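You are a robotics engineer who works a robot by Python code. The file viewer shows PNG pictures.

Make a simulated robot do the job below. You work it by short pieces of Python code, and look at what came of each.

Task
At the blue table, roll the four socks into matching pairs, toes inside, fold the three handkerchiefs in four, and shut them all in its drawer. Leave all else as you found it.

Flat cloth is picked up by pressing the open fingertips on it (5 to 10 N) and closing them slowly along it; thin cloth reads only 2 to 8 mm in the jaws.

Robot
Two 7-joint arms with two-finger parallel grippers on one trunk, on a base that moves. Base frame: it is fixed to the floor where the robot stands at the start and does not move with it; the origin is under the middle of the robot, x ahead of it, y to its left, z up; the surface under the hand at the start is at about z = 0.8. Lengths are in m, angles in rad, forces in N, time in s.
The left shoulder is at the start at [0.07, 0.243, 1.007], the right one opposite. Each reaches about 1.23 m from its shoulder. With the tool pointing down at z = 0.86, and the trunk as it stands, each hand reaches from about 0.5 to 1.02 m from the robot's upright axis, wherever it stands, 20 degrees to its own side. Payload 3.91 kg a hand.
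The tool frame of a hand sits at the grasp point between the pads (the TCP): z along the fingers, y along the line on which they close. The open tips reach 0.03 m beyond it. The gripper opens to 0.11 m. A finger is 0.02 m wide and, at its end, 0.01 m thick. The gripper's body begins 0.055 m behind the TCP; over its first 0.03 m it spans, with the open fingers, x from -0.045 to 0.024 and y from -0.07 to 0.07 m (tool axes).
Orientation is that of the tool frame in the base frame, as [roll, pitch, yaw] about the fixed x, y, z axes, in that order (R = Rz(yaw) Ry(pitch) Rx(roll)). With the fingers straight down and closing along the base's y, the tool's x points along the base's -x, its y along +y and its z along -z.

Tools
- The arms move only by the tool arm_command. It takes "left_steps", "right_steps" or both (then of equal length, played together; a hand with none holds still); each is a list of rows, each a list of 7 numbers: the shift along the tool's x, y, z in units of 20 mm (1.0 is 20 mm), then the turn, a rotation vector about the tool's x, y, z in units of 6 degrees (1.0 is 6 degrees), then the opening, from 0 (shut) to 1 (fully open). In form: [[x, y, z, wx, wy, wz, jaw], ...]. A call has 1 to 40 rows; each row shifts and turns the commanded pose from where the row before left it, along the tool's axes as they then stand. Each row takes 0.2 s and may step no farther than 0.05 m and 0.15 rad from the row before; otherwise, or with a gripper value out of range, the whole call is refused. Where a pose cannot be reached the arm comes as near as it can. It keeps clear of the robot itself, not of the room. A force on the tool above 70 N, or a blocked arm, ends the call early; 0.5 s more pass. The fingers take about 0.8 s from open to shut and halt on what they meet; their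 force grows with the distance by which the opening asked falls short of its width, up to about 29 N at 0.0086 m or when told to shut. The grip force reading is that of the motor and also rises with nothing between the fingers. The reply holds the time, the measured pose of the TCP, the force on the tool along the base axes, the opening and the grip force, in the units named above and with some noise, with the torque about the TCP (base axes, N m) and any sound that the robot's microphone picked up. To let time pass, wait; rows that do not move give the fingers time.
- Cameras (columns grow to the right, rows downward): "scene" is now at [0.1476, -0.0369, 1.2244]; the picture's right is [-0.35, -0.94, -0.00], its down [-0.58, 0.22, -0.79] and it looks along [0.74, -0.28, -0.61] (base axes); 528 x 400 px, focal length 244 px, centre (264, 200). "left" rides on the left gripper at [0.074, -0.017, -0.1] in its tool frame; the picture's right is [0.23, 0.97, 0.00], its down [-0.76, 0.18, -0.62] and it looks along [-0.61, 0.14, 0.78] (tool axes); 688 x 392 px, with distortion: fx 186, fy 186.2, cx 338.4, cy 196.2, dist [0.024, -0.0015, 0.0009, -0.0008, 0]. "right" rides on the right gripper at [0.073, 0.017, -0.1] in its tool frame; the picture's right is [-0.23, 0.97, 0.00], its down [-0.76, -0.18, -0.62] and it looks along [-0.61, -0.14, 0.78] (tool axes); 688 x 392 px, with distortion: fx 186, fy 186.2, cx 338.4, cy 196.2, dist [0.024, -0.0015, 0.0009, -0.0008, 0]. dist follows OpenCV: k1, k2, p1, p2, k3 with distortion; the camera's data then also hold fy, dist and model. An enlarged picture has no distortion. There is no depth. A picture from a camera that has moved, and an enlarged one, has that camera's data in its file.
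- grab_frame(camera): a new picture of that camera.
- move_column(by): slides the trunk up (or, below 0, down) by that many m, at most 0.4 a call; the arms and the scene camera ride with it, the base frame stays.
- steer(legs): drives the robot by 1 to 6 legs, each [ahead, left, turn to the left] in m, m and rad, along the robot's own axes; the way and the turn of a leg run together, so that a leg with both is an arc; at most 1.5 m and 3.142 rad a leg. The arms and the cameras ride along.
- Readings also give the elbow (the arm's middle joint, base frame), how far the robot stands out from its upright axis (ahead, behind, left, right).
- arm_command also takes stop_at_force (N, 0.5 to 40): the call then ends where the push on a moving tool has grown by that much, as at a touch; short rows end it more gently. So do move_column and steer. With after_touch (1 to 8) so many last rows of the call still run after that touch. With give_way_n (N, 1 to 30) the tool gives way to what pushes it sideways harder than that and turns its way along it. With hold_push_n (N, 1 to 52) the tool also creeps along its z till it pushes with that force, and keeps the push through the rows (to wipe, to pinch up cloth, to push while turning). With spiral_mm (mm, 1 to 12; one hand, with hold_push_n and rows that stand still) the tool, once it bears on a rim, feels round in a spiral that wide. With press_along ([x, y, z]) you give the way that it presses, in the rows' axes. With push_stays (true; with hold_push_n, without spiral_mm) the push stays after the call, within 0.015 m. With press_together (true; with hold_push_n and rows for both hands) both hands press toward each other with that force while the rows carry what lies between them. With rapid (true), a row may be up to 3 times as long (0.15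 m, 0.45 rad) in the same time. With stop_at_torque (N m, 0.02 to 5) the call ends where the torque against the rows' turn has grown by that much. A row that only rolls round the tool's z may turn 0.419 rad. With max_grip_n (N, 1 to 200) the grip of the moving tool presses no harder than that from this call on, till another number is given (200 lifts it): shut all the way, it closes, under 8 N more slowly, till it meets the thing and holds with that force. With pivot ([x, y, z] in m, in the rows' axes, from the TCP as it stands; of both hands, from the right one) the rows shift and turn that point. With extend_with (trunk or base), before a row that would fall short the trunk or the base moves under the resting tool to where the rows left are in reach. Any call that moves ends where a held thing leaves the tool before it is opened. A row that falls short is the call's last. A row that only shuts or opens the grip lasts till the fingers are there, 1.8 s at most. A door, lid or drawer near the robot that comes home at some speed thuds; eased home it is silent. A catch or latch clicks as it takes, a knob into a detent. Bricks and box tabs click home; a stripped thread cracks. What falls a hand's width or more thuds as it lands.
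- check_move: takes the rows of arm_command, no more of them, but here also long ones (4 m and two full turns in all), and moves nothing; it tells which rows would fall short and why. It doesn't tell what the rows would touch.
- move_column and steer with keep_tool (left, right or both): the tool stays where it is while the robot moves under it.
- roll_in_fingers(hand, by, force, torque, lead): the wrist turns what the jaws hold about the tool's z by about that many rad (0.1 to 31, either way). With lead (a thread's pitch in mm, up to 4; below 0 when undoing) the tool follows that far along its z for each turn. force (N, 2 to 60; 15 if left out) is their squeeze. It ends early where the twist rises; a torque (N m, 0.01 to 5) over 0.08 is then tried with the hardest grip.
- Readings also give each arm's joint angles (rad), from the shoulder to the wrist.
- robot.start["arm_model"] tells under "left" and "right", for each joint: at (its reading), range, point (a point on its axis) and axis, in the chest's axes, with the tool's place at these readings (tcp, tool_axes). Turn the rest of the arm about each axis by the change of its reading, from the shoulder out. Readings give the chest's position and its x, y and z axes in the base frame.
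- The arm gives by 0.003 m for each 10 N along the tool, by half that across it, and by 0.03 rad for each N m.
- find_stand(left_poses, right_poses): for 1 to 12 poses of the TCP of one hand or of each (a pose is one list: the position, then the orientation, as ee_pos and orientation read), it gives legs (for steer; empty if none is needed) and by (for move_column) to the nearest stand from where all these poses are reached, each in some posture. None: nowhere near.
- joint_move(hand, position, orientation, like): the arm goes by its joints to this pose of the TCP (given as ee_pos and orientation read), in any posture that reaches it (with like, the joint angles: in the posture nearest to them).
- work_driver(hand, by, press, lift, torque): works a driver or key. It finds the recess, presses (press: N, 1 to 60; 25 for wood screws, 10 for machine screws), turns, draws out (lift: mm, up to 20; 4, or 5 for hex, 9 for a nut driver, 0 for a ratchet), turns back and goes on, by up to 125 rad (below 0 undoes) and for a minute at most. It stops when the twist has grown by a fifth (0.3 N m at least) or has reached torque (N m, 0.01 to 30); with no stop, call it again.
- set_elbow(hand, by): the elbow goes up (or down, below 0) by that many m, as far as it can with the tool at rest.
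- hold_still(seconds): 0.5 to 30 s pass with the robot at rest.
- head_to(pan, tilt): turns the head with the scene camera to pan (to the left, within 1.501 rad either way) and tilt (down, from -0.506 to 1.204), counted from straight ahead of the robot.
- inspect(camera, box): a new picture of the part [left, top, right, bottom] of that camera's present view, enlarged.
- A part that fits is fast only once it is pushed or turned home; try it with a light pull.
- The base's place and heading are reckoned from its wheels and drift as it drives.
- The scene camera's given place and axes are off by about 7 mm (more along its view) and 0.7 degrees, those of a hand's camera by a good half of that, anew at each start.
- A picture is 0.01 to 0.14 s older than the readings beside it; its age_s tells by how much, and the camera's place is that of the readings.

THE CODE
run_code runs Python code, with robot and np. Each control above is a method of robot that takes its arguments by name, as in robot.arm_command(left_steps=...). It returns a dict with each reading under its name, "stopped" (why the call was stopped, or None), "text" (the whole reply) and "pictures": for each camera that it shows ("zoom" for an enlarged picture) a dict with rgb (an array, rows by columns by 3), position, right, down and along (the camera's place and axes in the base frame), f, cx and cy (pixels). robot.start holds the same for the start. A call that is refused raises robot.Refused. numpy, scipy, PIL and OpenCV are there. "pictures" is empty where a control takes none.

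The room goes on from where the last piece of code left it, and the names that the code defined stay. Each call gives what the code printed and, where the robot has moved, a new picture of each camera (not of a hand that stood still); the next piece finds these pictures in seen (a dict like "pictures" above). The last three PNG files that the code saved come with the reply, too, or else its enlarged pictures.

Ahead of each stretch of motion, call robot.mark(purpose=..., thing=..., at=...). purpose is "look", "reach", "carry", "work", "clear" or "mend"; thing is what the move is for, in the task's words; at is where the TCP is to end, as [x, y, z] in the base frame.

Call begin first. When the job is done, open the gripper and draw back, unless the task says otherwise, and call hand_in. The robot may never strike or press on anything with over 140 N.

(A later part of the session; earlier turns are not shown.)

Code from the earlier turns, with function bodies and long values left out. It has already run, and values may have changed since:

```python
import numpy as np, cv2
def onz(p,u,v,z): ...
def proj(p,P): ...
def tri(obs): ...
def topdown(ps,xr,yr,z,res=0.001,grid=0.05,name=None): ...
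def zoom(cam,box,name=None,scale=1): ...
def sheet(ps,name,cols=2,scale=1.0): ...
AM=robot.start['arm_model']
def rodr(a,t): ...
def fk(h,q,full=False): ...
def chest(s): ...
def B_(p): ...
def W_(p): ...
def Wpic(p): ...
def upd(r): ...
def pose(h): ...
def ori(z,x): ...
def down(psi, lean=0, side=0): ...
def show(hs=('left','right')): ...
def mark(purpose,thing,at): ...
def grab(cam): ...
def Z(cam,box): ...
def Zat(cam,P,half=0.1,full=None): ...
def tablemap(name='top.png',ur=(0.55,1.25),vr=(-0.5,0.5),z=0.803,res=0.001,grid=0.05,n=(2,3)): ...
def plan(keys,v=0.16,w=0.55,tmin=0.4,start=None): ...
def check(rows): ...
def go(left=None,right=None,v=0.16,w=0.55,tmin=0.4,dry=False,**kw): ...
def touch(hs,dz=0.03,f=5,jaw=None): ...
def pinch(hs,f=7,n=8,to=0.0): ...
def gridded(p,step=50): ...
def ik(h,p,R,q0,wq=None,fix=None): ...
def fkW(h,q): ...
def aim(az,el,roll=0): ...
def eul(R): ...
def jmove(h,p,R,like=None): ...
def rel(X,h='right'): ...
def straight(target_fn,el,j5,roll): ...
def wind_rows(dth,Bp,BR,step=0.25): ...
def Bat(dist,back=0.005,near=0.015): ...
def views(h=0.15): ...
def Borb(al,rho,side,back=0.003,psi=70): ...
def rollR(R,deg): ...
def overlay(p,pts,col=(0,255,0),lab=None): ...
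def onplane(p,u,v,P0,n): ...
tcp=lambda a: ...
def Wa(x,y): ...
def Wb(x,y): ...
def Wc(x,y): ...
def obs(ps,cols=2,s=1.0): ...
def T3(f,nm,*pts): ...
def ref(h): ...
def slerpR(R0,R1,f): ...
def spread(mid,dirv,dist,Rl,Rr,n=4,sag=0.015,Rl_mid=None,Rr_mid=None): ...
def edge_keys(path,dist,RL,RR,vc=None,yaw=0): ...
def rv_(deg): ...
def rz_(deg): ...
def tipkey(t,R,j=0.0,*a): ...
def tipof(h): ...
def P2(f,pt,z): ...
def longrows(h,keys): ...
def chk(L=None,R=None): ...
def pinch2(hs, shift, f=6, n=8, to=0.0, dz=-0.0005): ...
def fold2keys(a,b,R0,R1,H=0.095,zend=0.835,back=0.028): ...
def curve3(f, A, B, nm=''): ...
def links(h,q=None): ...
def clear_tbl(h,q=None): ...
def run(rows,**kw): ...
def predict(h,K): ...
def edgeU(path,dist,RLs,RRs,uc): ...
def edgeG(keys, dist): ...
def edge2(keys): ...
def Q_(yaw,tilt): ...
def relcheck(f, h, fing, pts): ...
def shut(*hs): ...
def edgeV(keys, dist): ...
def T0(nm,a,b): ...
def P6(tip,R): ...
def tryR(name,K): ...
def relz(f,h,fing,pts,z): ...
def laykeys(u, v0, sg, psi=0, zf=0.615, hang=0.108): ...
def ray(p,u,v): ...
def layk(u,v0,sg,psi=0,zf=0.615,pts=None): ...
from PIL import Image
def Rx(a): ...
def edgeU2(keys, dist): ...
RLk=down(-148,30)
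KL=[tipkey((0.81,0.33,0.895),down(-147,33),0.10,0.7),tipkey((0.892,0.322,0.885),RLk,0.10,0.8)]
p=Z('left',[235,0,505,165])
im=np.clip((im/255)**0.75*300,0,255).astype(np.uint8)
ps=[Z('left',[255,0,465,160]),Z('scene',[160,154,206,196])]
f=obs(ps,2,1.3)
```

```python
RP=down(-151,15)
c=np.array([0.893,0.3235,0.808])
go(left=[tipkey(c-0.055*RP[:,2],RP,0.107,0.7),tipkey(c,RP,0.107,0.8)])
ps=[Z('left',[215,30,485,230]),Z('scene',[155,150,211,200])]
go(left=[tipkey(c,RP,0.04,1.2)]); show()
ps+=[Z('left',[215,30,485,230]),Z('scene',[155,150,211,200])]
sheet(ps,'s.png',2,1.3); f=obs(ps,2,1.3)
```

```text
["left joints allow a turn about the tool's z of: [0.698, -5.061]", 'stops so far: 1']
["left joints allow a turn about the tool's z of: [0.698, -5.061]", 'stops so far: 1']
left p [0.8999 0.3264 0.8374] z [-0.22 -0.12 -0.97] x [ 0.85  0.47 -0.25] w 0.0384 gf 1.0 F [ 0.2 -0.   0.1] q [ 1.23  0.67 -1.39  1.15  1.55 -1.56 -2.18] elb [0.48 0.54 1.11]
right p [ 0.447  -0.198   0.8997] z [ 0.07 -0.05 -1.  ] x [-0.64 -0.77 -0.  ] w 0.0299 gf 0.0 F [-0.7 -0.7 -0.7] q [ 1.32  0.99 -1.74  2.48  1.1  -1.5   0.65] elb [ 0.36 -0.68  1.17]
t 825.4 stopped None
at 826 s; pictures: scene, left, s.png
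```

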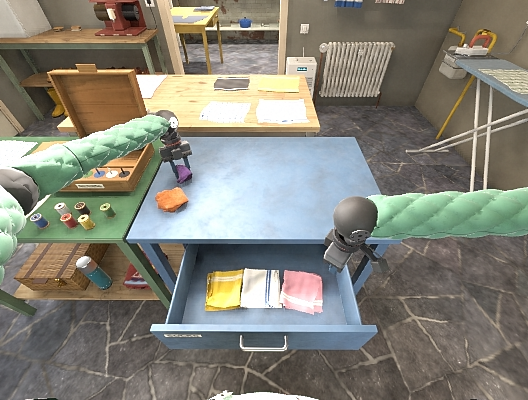

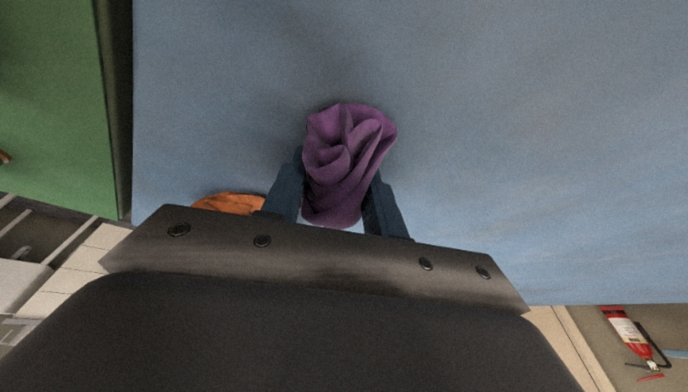

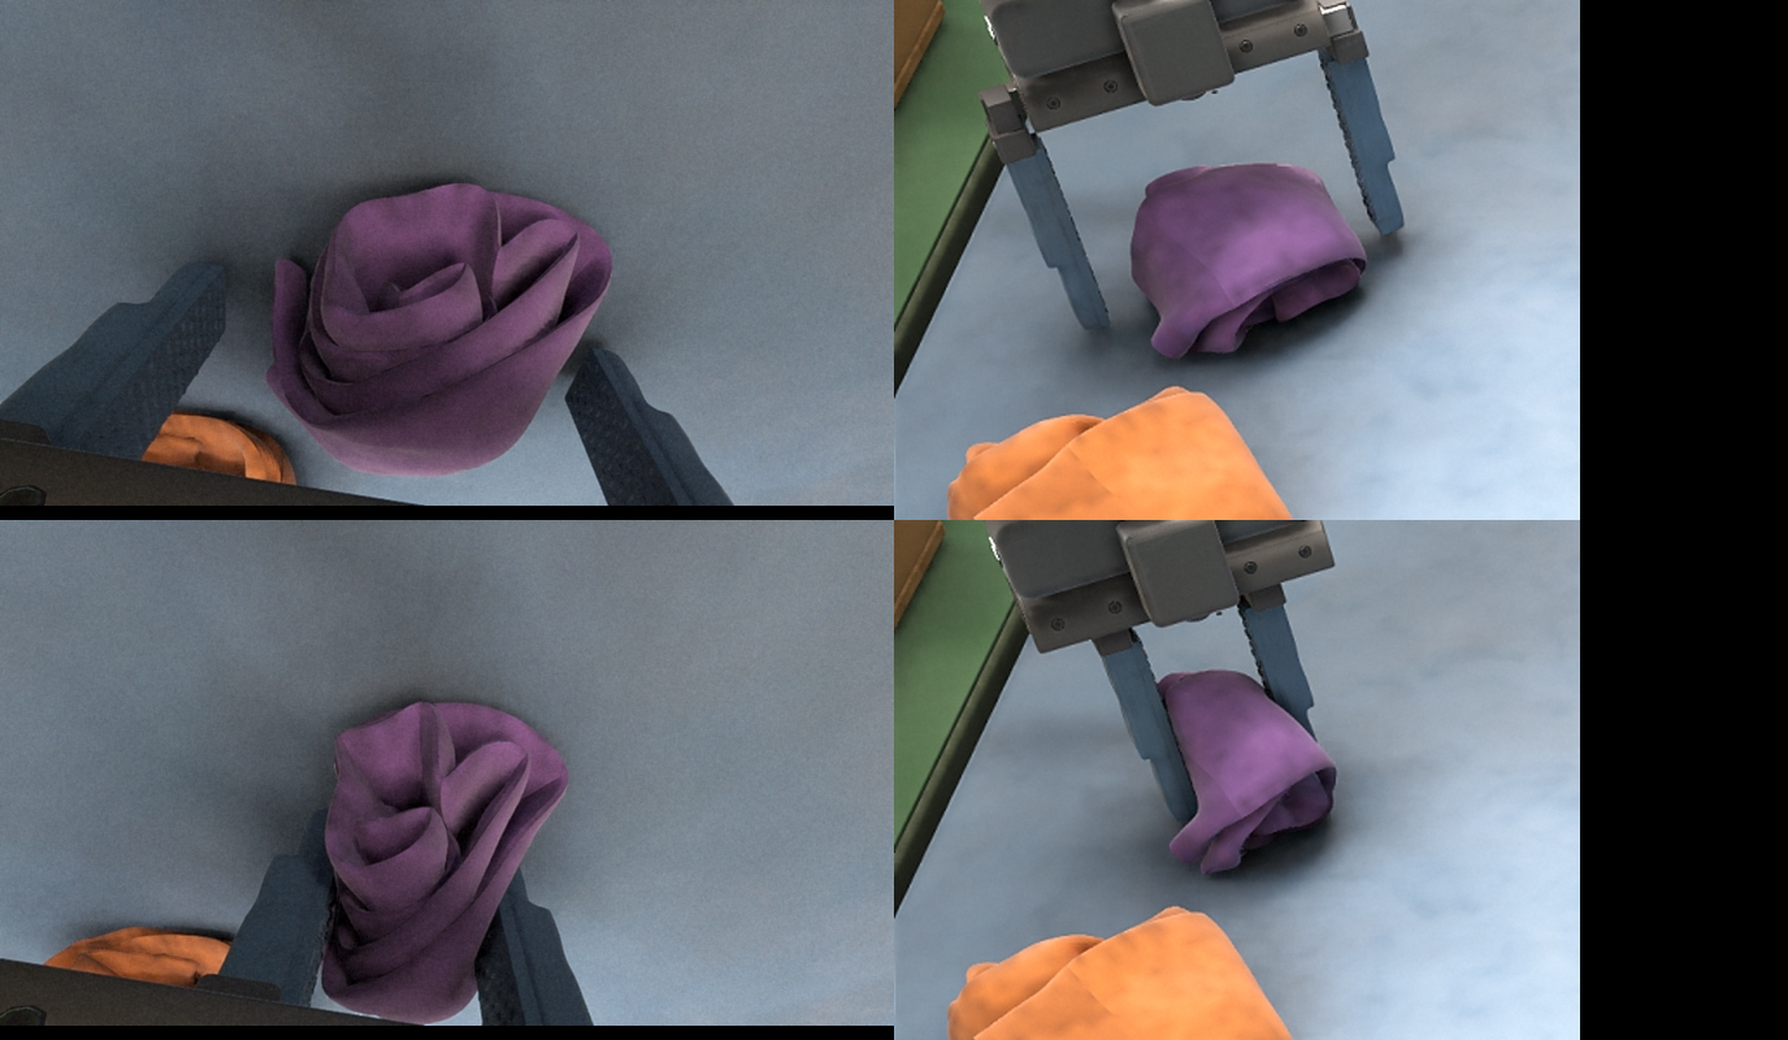

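```python
RD=down(-180,15,-14); print(np.round(RD[:,2],2))
K=[tipkey(c,RP,0.028,0.5),tipkey(c+[-0.005,-0.002,0.05],RP,0.028,0.6),tipkey((0.80,0.26,0.91),down(-158,15,-3),0.028,0.8),tipkey((0.52,0.16,0.89),down(-175,15,-10),0.028,1.6),
   tipkey((0.405,0.14,0.78),RD,0.028,1.0),tipkey((0.387,0.135,0.655),RD,0.028,1.0)]
predict('left',K+[tipkey((0.387,0.135,0.626),RD,0.028)]); print(go(left=K,dry=True)['text'])
```

```text
[-0.25 -0.24 -0.94]
left [ 1.23  0.67 -1.39  1.14  1.55 -1.57 -2.18] [0.48 0.55 1.11] (0.229, 0.229)
left [ 1.27  0.7  -1.38  1.21  1.57 -1.62 -2.14] [0.48 0.56 1.13] (0.279, 0.279)
left [ 1.27  0.8  -1.35  1.55  1.61 -1.62 -2.01] [0.45 0.6  1.14] (0.33, 0.33)
left [ 1.13  0.97 -1.39  2.22  1.55 -1.46 -1.82] [0.37 0.67 1.12] (0.305, 0.305)
left [ 0.93  0.99 -1.51  2.33  1.29 -1.29 -1.81] [0.32 0.67 1.06] (0.231, 0.231)
left [ 0.79  0.94 -1.59  2.18  1.12 -1.16 -1.86] [0.31 0.65 1.01] (0.162, 0.162)
left [ 0.77  0.92 -1.61  2.13  1.1  -1.13 -1.88] [0.31 0.65 1.  ] (0.152, 0.152)
28 rows; every row is in reach
every row is in reach
at 827 s; pictures: scene
```

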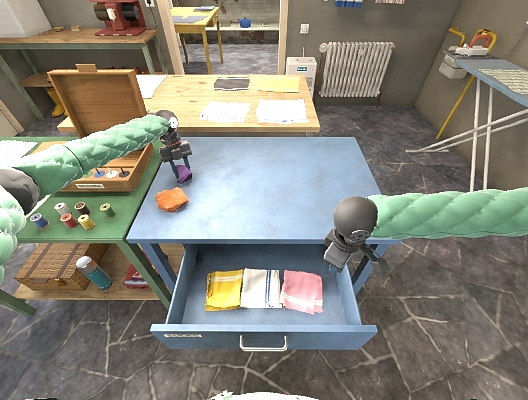

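```python
K[-1]=tipkey((0.392,0.135,0.655),RD,0.028,1.0)
mark('carry','purple sock roll',(0.395,0.142,0.655))
go(left=K); show()
ps=[Z('left',[215,30,485,230]),Z('scene',[175,270,265,340]),Zat('right',[0.39,0.135,0.66],0.15)]
sheet(ps,'s.png',2,1.3); f=obs(ps,2,1.3)
```

```text
["left joints allow a turn about the tool's z of: [1.222, -5.411]", 'stops so far: 1']
left p [0.399  0.1415 0.6856] z [-0.26 -0.24 -0.94] x [ 0.96  0.   -0.27] w 0.0264 gf 2.0 F [ 0.3 -0.3 -0.5] q [ 0.8   0.93 -1.59  2.17  1.14 -1.17 -1.87] elb [0.31 0.65 1.01]
right p [ 0.447  -0.198   0.8997] z [ 0.07 -0.05 -1.  ] x [-0.64 -0.77 -0.  ] w 0.0299 gf 0.1 F [-0.5 -0.8 -0.6] q [ 1.32  0.99 -1.74  2.47  1.1  -1.5   0.65] elb [ 0.36 -0.68  1.17]
t 833.3 stopped None
at 834 s; pictures: scene, left, s.png
```

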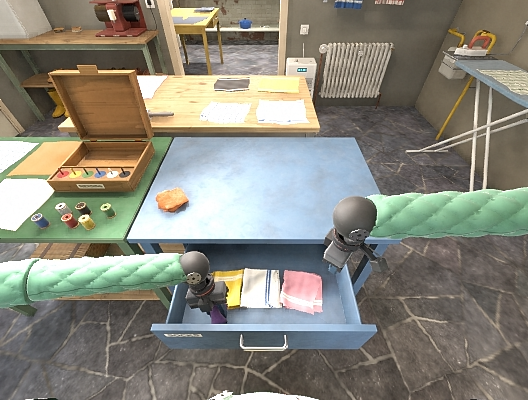

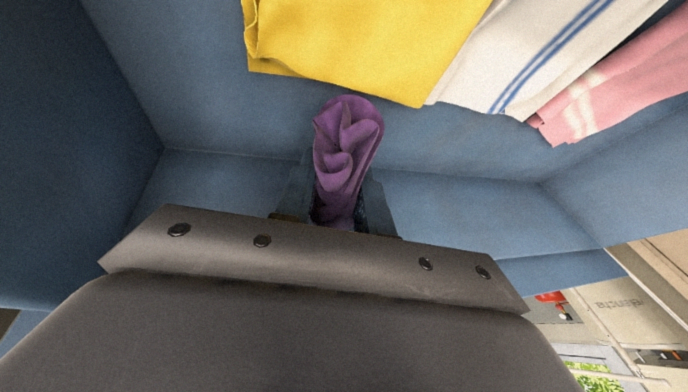

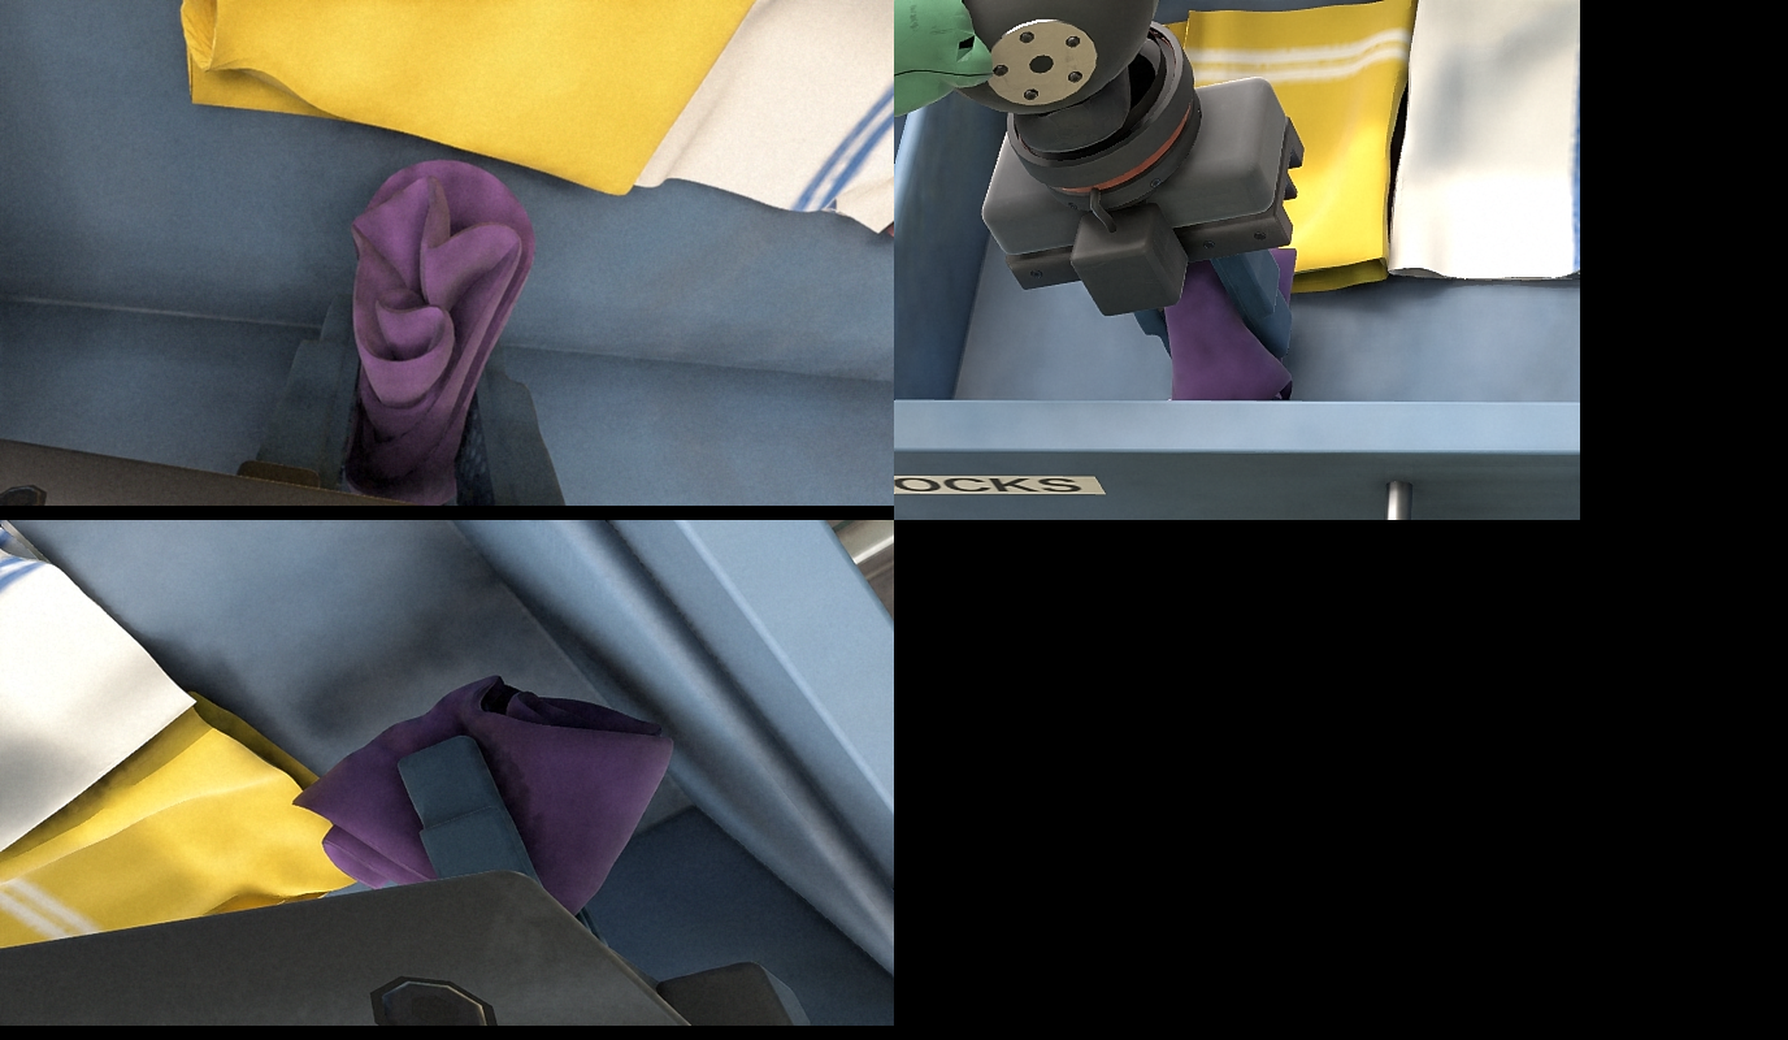

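```python
for pt,z in [((100,308),0.615),((800,372),0.615),((193,103),0.617),((400,135),0.62),((625,193),0.625)]: print(np.round(onz(*f(pt)[0],z),4))
cP=np.array([0.384,0.135,0.628])
go(left=[tipkey(cP,RD,0.028,0.7)],stop_at_force=5); show()
mark('clear','purple sock roll',(0.42,0.15,0.78))
RD2=down(-180,15,-6)
go(left=[tipkey(cP+[0,0,0.003],down(-180,15,-10),0.06,0.9),tipkey(cP+[0.002,0,0.008],RD2,0.095,0.8),tipkey(cP+[0.018,0.002,0.07],RD2,0.10,0.8),tipkey((0.425,0.15,0.78),down(-172,14,-3),0.09,0.7)]); show()
ps=[Z('left',[215,30,485,230]),Z('scene',[175,270,265,340]),Zat('right',[0.39,0.135,0.64],0.15)]
sheet(ps,'s.png',2,1.3); f=obs(ps,2,1.3)
```

```text
[0.3551 0.2348 0.615 ]
[ 0.3515 -0.1318  0.615 ]
[0.4312 0.1989 0.617 ]
[0.436  0.1463 0.62  ]
[0.4361 0.0715 0.625 ]
["left joints allow a turn about the tool's z of: [1.222, -5.585]", 'stops so far: 1']
left p [0.3918 0.1426 0.656 ] z [-0.25 -0.24 -0.94] x [ 0.97  0.   -0.26] w 0.0264 gf 1.1 F [ 0.4 -0.2 -0.3] q [ 0.76  0.92 -1.6   2.13  1.1  -1.13 -1.88] elb [0.3  0.64 1.  ]
right p [ 0.447  -0.198   0.8996] z [ 0.07 -0.05 -1.  ] x [-0.64 -0.77 -0.  ] w 0.0299 gf 0.0 F [-0.4 -0.8 -0.6] q [ 1.32  0.99 -1.74  2.47  1.1  -1.5   0.65] elb [ 0.36 -0.68  1.17]
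t 835.8 stopped None
["left joints allow a turn about the tool's z of: [1.396, -4.712]", 'stops so far: 1']
left p [0.4314 0.1532 0.8089] z [-0.23 -0.09 -0.97] x [ 0.96  0.13 -0.24] w 0.0902 gf 0.0 F [-0.  -0.5 -0.3] q [ 0.96  0.94 -1.52  2.3   1.25 -1.44 -1.64] elb [0.34 0.65 1.06]
right p [ 0.4471 -0.1981  0.8996] z [ 0.07 -0.05 -1.  ] x [-0.64 -0.77 -0.  ] w 0.0299 gf 0.1 F [-0.5 -0.9 -0.6] q [ 1.32  0.99 -1.74  2.47  1.1  -1.5   0.65] elb [ 0.36 -0.68  1.17]
t 839.4 stopped None
at 839 s; pictures: scene, left, s.png
```

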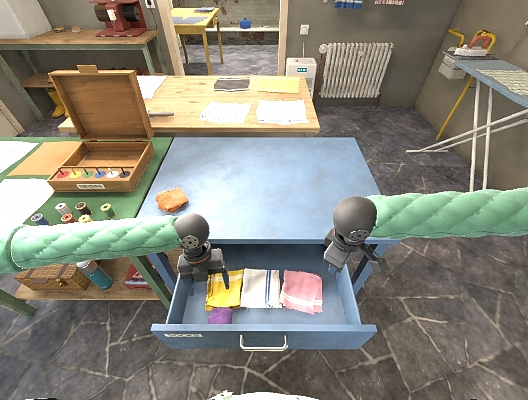

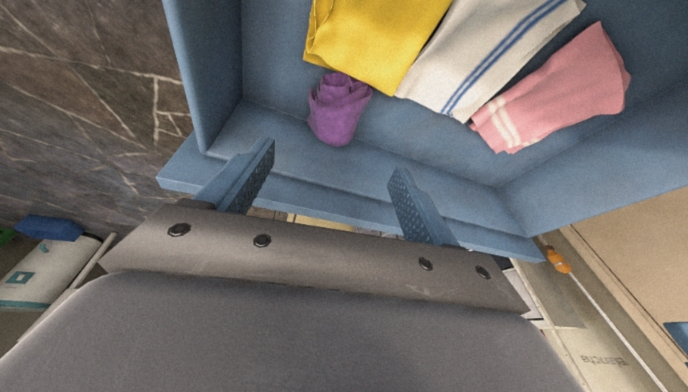

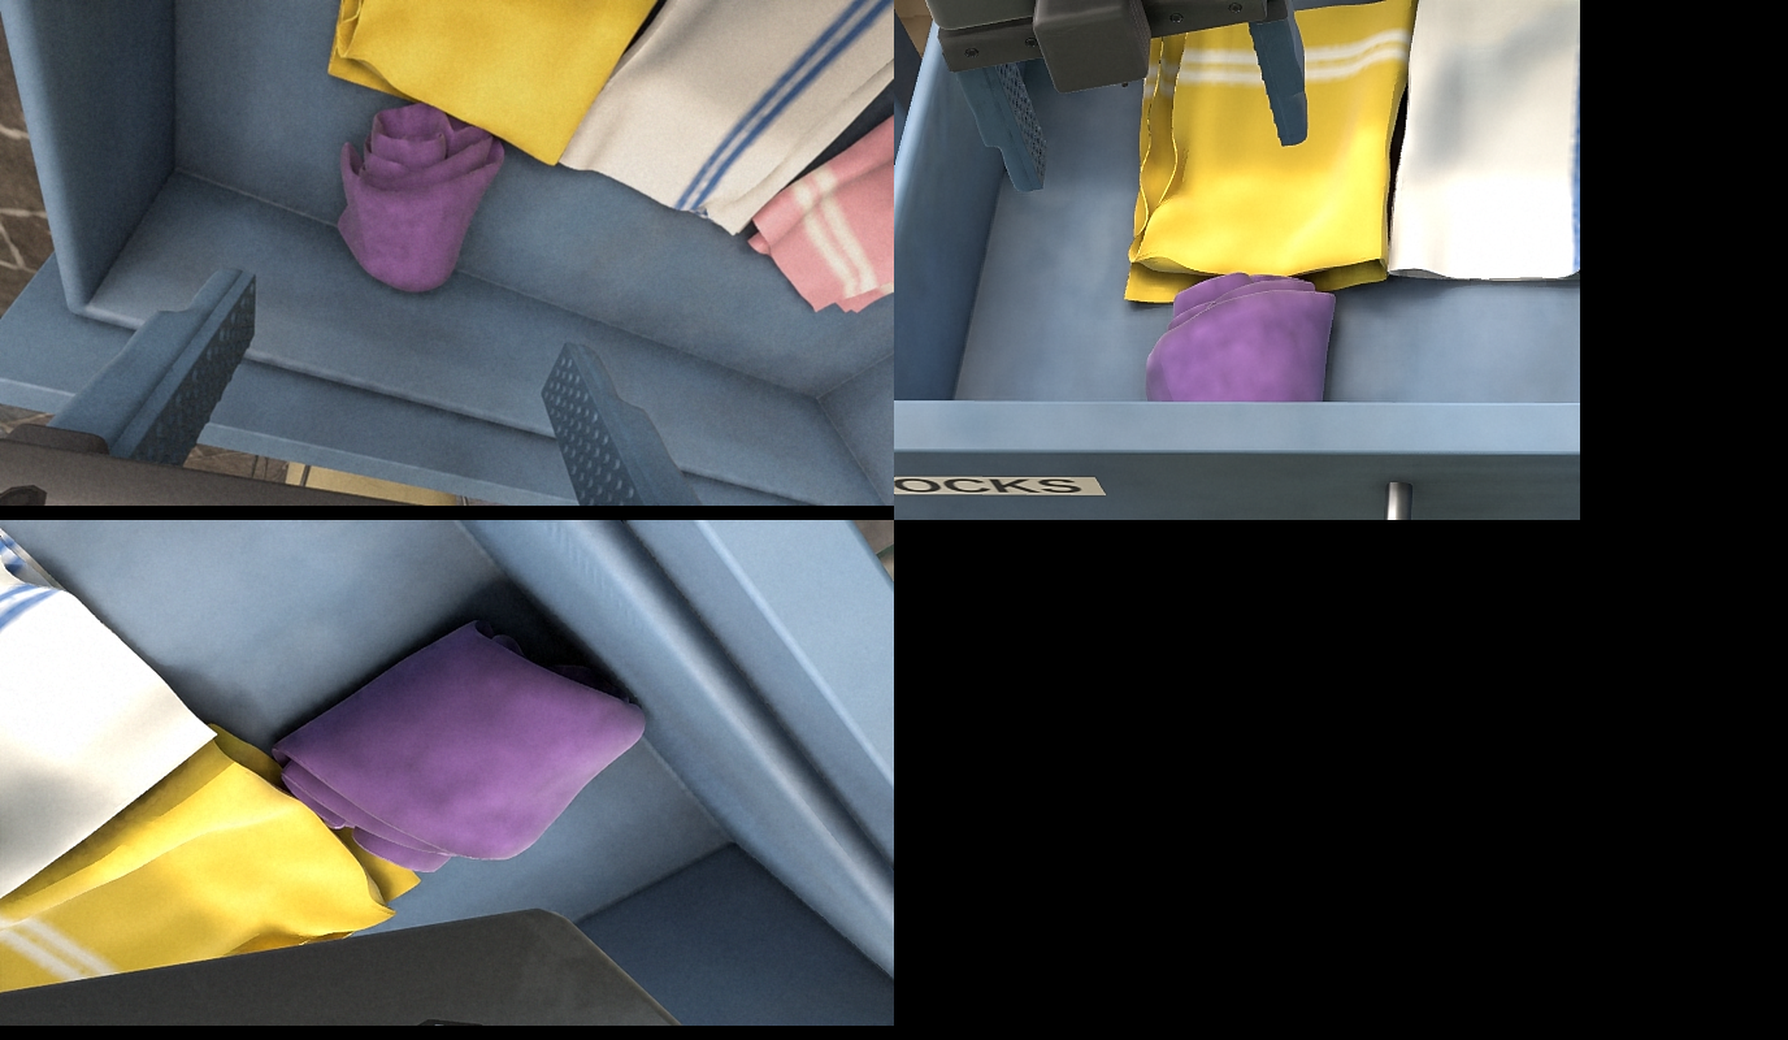

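```python
print(np.round(AM['right']['range'],2))
for Bt in ([0.76,0.07,1.33],[0.80,0.07,1.28],[0.80,0.05,1.24],[0.84,0.05,1.28]):
    Bt=np.array(Bt)
    for el in (-10,-14):
        q,(P,O,pts),c_=straight(lambda R:Bt+0.19*R[:,0]-0.01*R[:,2],el,-2.65,180)
        print(Bt,el,np.round(q,2),'P',np.round(P,3),'az',round(np.degrees(np.arctan2(O[1,2],O[0,2])),1),'elb',np.round(pts[3],2),round(c_,7))
```

```text
[[-1.15  2.97]
 [-0.4   2.57]
 [-2.57  2.57]
 [ 0.03  2.51]
 [-2.86  2.86]
 [-2.01  2.01]
 [-3.    3.  ]]
[0.76 0.07 1.33] -10 [ 1.61  0.76 -1.77  1.98 -2.65  0.   -2.11] P [0.745 0.03  1.145] az 69.6 elb [ 0.47 -0.59  1.27] 0.0
[0.76 0.07 1.33] -14 [ 1.74  0.76 -1.89  2.   -2.65  0.   -2.04] P [0.74  0.018 1.148] az 69.3 elb [ 0.47 -0.59  1.31] 0.0
[0.8  0.07 1.28] -10 [ 1.5   0.72 -1.72  1.88 -2.65  0.   -2.18] P [0.783 0.031 1.095] az 66.9 elb [ 0.48 -0.58  1.22] 0.0
[0.8  0.07 1.28] -14 [ 1.62  0.73 -1.84  1.9  -2.65  0.   -2.11] P [0.778 0.019 1.098] az 67.0 elb [ 0.48 -0.58  1.27] 0.0
[0.8  0.05 1.24] -10 [ 1.4   0.75 -1.67  1.88 -2.65  0.   -2.26] P [0.782 0.011 1.055] az 65.6 elb [ 0.47 -0.59  1.18] 0.0
[0.8  0.05 1.24] -14 [ 1.53  0.76 -1.8   1.9  -2.65  0.   -2.19] P [ 7.770e-01 -1.000e-03  1.058e+00] az 65.9 elb [ 0.47 -0.6   1.23] 0.0
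[0.84 0.05 1.28] -10 [ 1.49  0.72 -1.71  1.82 -2.65  0.   -2.17] P [0.821 0.012 1.095] az 63.4 elb [ 0.48 -0.58  1.22] 0.0
[0.84 0.05 1.28] -14 [ 1.62  0.73 -1.84  1.84 -2.65  0.   -2.1 ] P [0.815 0.    1.098] az 63.5 elb [ 0.48 -0.58  1.27] 0.0
at 839 s; pictures: none, as the robot has not moved
```

```python
RC=down(-136,0,0)
c1=np.array([0.717,0.326,0.846])
K=[tipkey((0.49,0.19,0.875),down(-162,10,0),0.07,0.9),tipkey((0.68,0.31,0.89),down(-142,3,0),0.04,1.3),tipkey(c1,RC,0.036,0.7)]
predict('left',K)
mark('mend','orange socks, cuffs',(0.717,0.326,0.845))
go(left=K); show()
ps=[Z('left',[240,50,460,220]),Z('scene',[148,176,198,222])]
sheet(ps,'s.png',2,1.3); f=obs(ps,2,1.3)
```

```text
left [ 1.1   1.   -1.41  2.3   1.39 -1.55 -1.54] [0.35 0.68 1.11] (0.304, 0.304)
left [ 1.17  1.04 -1.35  1.94  1.38 -1.53 -1.58] [0.34 0.69 1.14] (0.316, 0.316)
left [ 1.14  1.   -1.37  1.85  1.3  -1.47 -1.53] [0.35 0.68 1.13] (0.272, 0.272)
["left joints allow a turn about the tool's z of: [1.396, -4.538]", 'stops so far: 1']
left p [0.7173 0.3268 0.8759] z [-0.  0. -1.] x [0.72 0.69 0.  ] w 0.0362 gf 0.1 F [-0.1 -0.4 -0.4] q [ 1.13  1.   -1.36  1.85  1.3  -1.48 -1.53] elb [0.35 0.67 1.13]
right p [ 0.4471 -0.1975  0.8998] z [ 0.07 -0.05 -1.  ] x [-0.64 -0.77 -0.  ] w 0.0299 gf 0.1 F [-0.5 -0.9 -0.5] q [ 1.32  0.99 -1.74  2.47  1.1  -1.5   0.65] elb [ 0.36 -0.68  1.17]
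t 843.8 stopped None
at 844 s; pictures: scene, left, s.png
```

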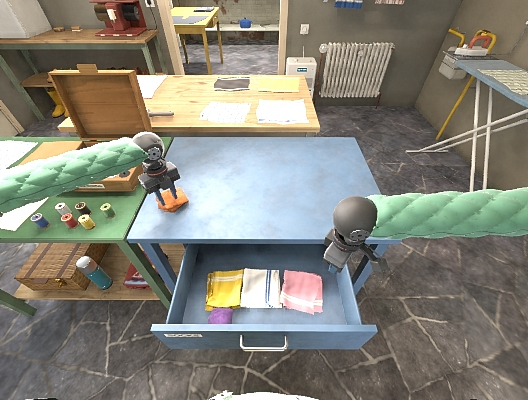

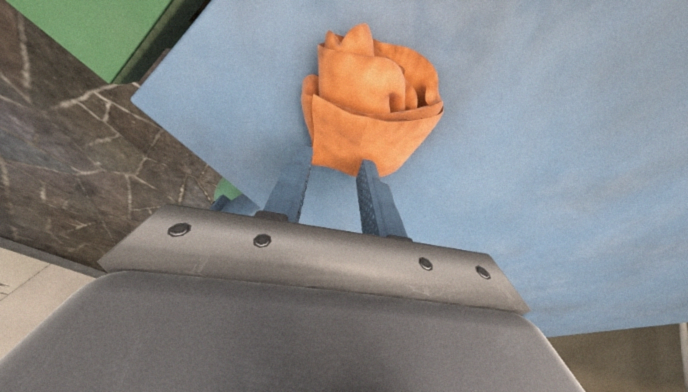

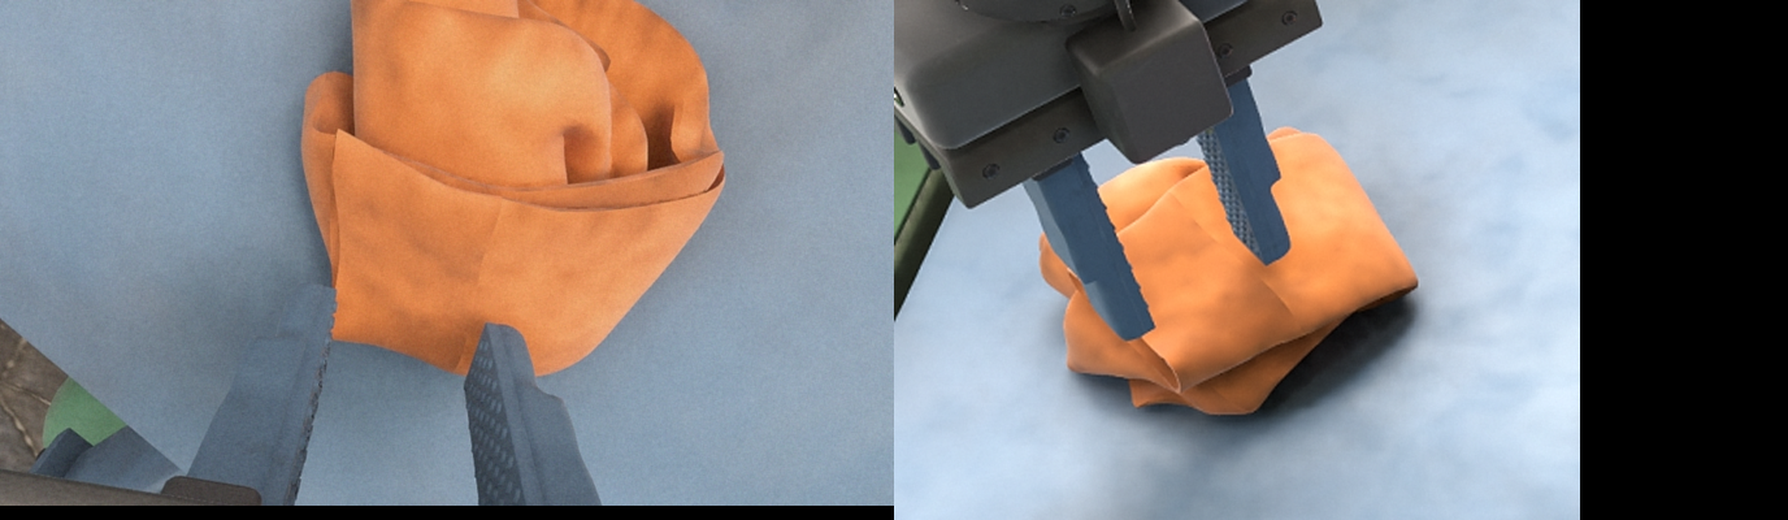

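```python
go(left=[tipkey((0.714,0.328,0.828),RC,0.042,0.5)])
touch(['left'],0.024,3); print(tipof('left'))
pinch2(['left'],{'left':(0,0,0)},f=6,n=7,dz=-0.001); show()
t=tipof('left')
go(left=[tipkey(t+[0,0,0.008],RC,0,0.4),tipkey(t+[0.02,-0.02,0.06],RC,0,0.9)]); show()
ps=[Z('left',[220,20,480,220]),Zat('scene',[0.74,0.32,0.84],0.09),Zat('right',[0.74,0.32,0.84],0.1)]
sheet(ps,'s.png',2,1.3); f=obs(ps,2,1.3)
```

```text
["left joints allow a turn about the tool's z of: [1.396, -4.887]", 'stops so far: 1']
["left joints allow a turn about the tool's z of: [1.396, -4.887]", 'stops so far: 1', "stopped in row 6 (left hand): the force on the tool changed by as much as was asked; the commanded pose now lies on the row's line, as far along as the tool got"]
[0.71398356 0.32747259 0.81010047]
["left joints allow a turn about the tool's z of: [1.396, -4.887]", 'stops so far: 1']
left p [0.7135 0.3269 0.835 ] z [-0. -0. -1.] x [ 0.72  0.7  -0.  ] w 0.0086 gf 9.1 F [-0.1 -0.9  5.9] q [ 1.09  0.99 -1.38  1.82  1.26 -1.42 -1.53] elb [0.35 0.67 1.11]
right p [ 0.447  -0.1977  0.8998] z [ 0.07 -0.05 -1.  ] x [-0.64 -0.77 -0.  ] w 0.0299 gf 0.0 F [-0.6 -0.8 -0.4] q [ 1.32  0.99 -1.74  2.47  1.1  -1.5   0.65] elb [ 0.36 -0.68  1.17]
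t 855.3 stopped None
["left joints allow a turn about the tool's z of: [1.396, -4.538]", 'stops so far: 1']
left p [0.7331 0.3075 0.892 ] z [ 0.  0. -1.] x [0.72 0.7  0.  ] w 0.0083 gf 7.9 F [ 0.3 -0.4 -0.6] q [ 1.15  0.96 -1.35  1.83  1.3  -1.51 -1.52] elb [0.37 0.66 1.13]
right p [ 0.4471 -0.1976  0.8998] z [ 0.07 -0.05 -1.  ] x [-0.64 -0.77 -0.  ] w 0.0299 gf 0.0 F [-0.5 -0.9 -0.5] q [ 1.32  0.99 -1.74  2.47  1.1  -1.5   0.65] elb [ 0.36 -0.68  1.17]
t 857.1 stopped None
at 857 s; pictures: scene, left, s.png
```

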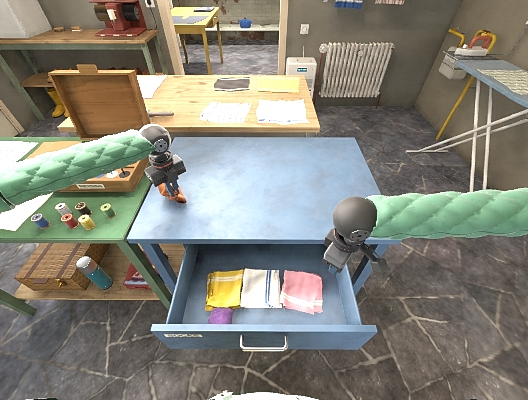

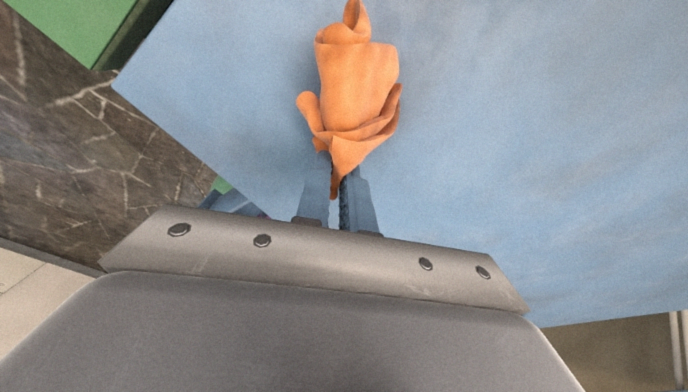

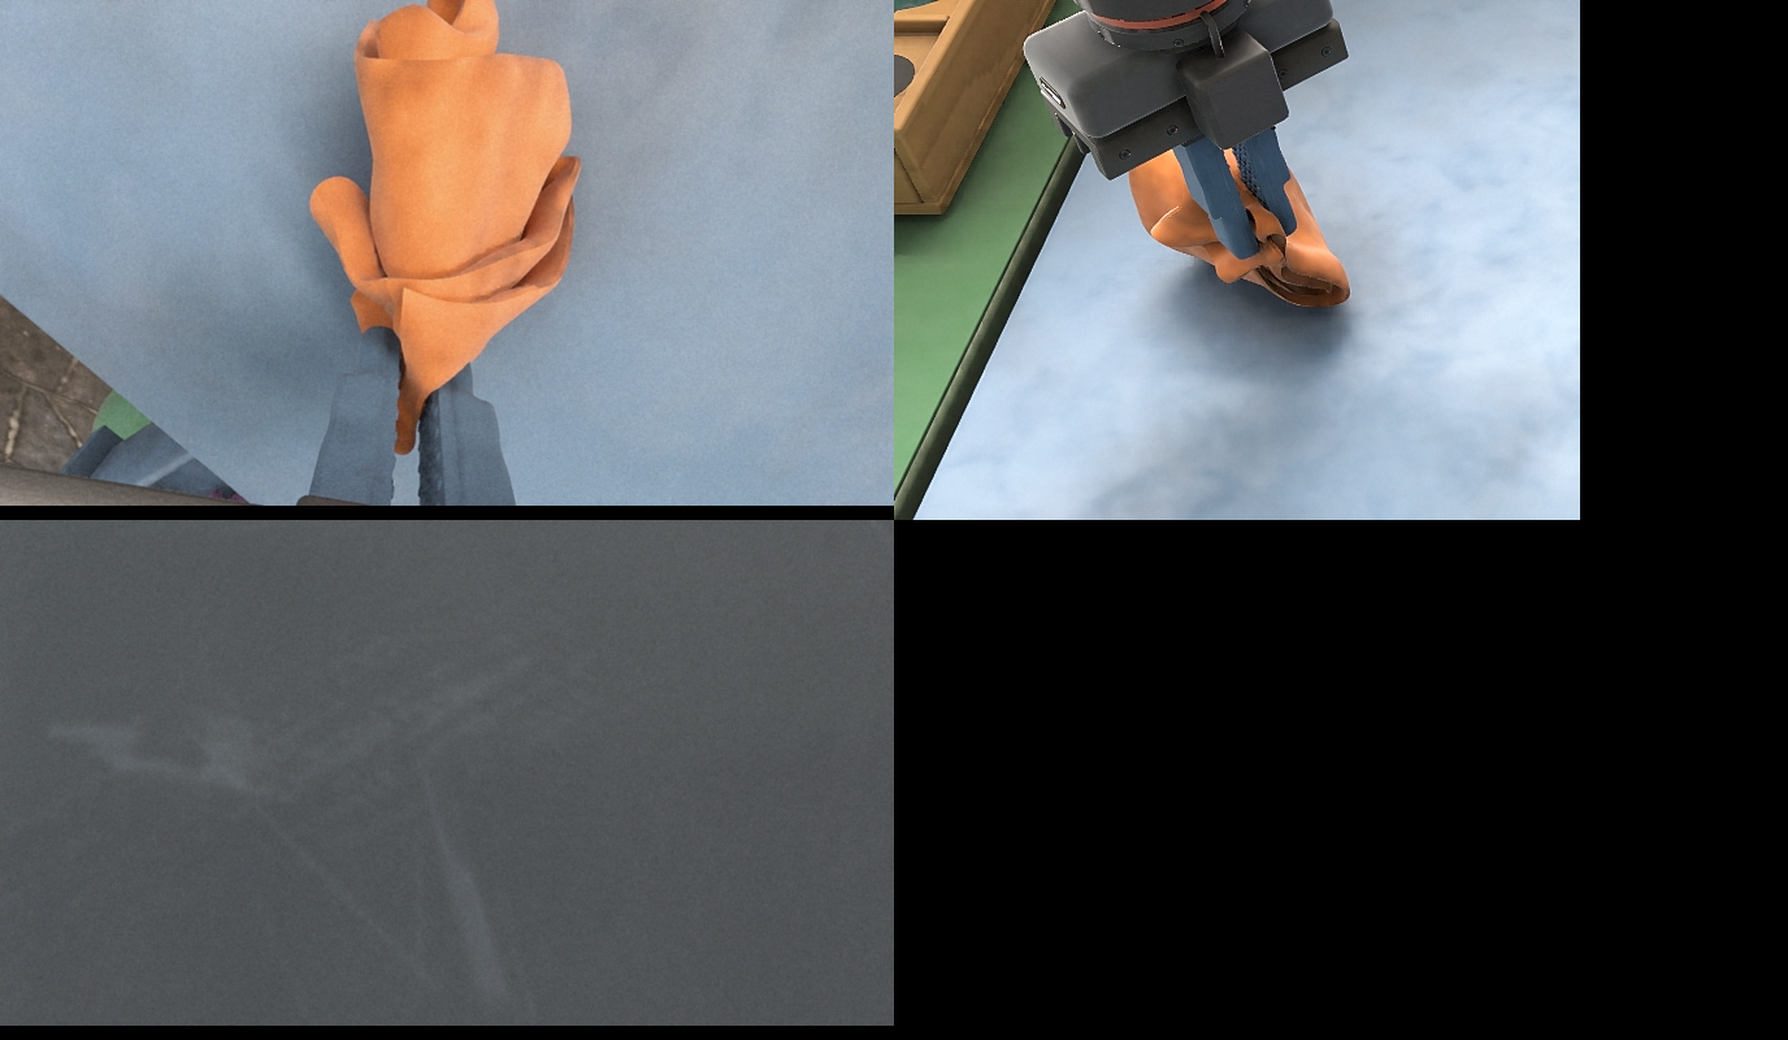

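```python
import linecache, time
show()
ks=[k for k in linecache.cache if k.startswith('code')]
print(len(ks), ks[-10:])
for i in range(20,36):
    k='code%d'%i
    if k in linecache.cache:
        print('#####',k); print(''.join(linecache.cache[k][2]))
```

```text
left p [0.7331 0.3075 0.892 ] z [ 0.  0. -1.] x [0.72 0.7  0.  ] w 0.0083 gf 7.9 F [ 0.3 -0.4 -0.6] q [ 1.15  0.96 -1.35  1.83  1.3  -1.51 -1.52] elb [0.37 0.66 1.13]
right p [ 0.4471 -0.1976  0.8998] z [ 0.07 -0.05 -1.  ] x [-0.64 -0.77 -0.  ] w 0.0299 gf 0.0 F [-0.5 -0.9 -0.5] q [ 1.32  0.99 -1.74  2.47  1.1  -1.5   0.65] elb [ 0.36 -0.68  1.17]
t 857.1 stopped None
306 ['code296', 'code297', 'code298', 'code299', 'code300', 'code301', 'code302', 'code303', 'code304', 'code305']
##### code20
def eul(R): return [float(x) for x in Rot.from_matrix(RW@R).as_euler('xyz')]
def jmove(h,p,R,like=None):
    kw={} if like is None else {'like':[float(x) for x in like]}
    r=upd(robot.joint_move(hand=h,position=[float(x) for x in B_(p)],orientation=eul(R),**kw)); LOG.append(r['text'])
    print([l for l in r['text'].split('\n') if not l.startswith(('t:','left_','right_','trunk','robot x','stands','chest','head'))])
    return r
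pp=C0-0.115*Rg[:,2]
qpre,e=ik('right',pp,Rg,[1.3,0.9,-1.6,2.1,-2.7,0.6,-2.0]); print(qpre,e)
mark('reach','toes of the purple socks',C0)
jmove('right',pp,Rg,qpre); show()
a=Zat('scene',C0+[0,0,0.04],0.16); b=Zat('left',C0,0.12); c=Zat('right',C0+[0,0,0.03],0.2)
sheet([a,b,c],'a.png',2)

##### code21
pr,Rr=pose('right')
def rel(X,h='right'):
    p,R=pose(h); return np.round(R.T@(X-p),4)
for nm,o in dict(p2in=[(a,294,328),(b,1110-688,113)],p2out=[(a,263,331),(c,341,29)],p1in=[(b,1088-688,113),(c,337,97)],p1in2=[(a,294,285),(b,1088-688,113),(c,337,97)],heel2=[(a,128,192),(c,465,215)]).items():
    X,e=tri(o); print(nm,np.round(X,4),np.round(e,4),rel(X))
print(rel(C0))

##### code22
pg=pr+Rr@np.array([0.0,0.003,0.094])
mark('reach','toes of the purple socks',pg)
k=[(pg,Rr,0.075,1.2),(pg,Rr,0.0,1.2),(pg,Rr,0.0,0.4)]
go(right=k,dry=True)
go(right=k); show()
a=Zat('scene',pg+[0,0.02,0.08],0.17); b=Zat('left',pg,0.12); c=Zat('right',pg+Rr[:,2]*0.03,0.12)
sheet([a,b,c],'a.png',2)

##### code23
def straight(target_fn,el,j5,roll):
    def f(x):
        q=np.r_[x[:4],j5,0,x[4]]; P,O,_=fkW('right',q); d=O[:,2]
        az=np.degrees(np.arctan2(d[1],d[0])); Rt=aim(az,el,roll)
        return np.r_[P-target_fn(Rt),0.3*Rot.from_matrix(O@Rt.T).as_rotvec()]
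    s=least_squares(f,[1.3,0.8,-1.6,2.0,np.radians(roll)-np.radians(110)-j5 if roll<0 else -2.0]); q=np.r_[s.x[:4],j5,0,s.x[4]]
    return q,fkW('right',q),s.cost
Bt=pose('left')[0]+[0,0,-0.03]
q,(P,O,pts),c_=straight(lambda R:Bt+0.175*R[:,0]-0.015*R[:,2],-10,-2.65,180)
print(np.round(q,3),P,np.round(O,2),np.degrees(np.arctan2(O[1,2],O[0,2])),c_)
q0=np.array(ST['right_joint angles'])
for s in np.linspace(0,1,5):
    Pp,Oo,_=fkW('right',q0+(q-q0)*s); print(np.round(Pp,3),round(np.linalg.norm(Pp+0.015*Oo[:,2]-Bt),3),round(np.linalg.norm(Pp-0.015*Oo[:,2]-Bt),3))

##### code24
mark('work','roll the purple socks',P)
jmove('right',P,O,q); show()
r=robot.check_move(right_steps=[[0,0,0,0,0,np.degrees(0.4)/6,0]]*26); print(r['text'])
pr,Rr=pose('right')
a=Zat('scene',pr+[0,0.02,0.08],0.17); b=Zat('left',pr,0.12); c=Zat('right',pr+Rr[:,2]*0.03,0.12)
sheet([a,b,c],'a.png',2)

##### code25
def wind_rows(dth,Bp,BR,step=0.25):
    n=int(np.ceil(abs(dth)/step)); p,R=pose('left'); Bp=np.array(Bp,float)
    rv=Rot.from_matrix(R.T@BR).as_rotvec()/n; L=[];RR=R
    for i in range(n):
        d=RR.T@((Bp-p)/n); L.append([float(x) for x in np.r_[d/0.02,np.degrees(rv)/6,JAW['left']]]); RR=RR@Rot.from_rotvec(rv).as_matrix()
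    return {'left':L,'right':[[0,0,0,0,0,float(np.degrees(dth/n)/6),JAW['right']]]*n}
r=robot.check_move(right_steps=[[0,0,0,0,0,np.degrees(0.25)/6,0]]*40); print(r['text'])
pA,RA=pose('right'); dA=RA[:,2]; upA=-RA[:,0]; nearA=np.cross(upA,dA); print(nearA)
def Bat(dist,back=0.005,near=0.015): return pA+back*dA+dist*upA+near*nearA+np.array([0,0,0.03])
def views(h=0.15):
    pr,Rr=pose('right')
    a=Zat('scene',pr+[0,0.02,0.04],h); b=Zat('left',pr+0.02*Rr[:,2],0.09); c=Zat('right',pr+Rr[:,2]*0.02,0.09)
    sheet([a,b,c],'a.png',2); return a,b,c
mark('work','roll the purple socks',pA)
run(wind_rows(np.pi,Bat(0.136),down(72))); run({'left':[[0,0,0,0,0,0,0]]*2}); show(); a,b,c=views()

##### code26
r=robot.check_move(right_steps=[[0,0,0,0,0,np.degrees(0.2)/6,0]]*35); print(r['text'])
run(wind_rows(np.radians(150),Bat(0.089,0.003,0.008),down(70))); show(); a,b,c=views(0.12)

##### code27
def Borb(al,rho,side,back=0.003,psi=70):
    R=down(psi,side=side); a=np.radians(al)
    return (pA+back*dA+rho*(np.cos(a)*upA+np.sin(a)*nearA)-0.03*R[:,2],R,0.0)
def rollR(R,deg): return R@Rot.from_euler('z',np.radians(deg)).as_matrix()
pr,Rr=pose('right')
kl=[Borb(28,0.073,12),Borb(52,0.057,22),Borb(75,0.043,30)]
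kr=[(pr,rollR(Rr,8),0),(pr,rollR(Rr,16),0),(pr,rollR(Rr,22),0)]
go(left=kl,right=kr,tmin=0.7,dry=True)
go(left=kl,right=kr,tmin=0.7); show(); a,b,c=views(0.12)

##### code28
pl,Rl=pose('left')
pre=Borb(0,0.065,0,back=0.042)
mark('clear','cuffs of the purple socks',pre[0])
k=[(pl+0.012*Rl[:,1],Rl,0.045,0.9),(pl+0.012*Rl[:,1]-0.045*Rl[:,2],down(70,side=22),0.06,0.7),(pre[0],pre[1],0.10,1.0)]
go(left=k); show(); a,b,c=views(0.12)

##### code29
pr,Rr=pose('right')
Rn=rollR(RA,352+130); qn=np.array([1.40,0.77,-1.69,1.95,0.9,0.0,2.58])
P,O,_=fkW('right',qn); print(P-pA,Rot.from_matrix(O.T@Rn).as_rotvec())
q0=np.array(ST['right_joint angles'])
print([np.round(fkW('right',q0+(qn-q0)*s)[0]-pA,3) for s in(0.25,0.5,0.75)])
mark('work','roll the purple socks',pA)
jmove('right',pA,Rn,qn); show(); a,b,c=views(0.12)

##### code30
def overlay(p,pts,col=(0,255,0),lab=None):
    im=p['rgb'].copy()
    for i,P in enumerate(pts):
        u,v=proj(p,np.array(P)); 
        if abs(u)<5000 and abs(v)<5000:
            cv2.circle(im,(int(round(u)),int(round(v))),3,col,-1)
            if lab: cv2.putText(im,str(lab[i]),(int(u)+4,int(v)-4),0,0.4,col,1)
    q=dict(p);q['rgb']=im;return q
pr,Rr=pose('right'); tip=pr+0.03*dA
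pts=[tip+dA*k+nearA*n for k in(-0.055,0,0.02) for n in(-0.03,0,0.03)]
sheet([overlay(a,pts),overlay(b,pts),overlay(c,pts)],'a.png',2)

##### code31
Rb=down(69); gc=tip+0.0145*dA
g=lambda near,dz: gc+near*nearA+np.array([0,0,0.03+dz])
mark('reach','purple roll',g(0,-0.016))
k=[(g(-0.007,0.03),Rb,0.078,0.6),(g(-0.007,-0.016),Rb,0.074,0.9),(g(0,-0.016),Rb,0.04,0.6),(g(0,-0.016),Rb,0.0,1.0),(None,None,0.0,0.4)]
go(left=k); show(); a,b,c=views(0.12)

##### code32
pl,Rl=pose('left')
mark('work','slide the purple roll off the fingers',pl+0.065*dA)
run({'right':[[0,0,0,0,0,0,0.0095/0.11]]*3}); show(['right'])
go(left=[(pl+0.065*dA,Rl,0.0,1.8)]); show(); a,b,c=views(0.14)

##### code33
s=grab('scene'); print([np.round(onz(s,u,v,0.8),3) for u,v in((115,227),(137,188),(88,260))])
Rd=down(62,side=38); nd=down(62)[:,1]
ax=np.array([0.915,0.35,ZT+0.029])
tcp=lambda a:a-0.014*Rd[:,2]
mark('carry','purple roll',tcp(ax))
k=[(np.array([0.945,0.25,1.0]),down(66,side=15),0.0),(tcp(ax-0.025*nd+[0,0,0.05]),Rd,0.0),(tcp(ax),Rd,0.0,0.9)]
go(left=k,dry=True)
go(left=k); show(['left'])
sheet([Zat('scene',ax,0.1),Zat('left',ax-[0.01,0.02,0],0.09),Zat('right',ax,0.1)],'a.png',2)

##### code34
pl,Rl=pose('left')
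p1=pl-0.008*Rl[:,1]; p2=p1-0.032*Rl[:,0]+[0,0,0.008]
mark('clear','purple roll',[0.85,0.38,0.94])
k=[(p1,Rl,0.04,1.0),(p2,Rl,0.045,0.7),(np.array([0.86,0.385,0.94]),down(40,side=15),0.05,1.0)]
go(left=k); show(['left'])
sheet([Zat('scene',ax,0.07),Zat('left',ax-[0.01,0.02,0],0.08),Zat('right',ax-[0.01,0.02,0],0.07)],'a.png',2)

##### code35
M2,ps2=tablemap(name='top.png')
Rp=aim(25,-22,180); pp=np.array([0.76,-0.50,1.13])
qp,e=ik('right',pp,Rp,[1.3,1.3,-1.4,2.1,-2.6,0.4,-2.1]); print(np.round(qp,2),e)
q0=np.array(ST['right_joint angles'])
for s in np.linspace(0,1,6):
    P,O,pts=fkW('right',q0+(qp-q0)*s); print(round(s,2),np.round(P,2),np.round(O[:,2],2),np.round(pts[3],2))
at 857 s; pictures: none, as the robot has not moved
```

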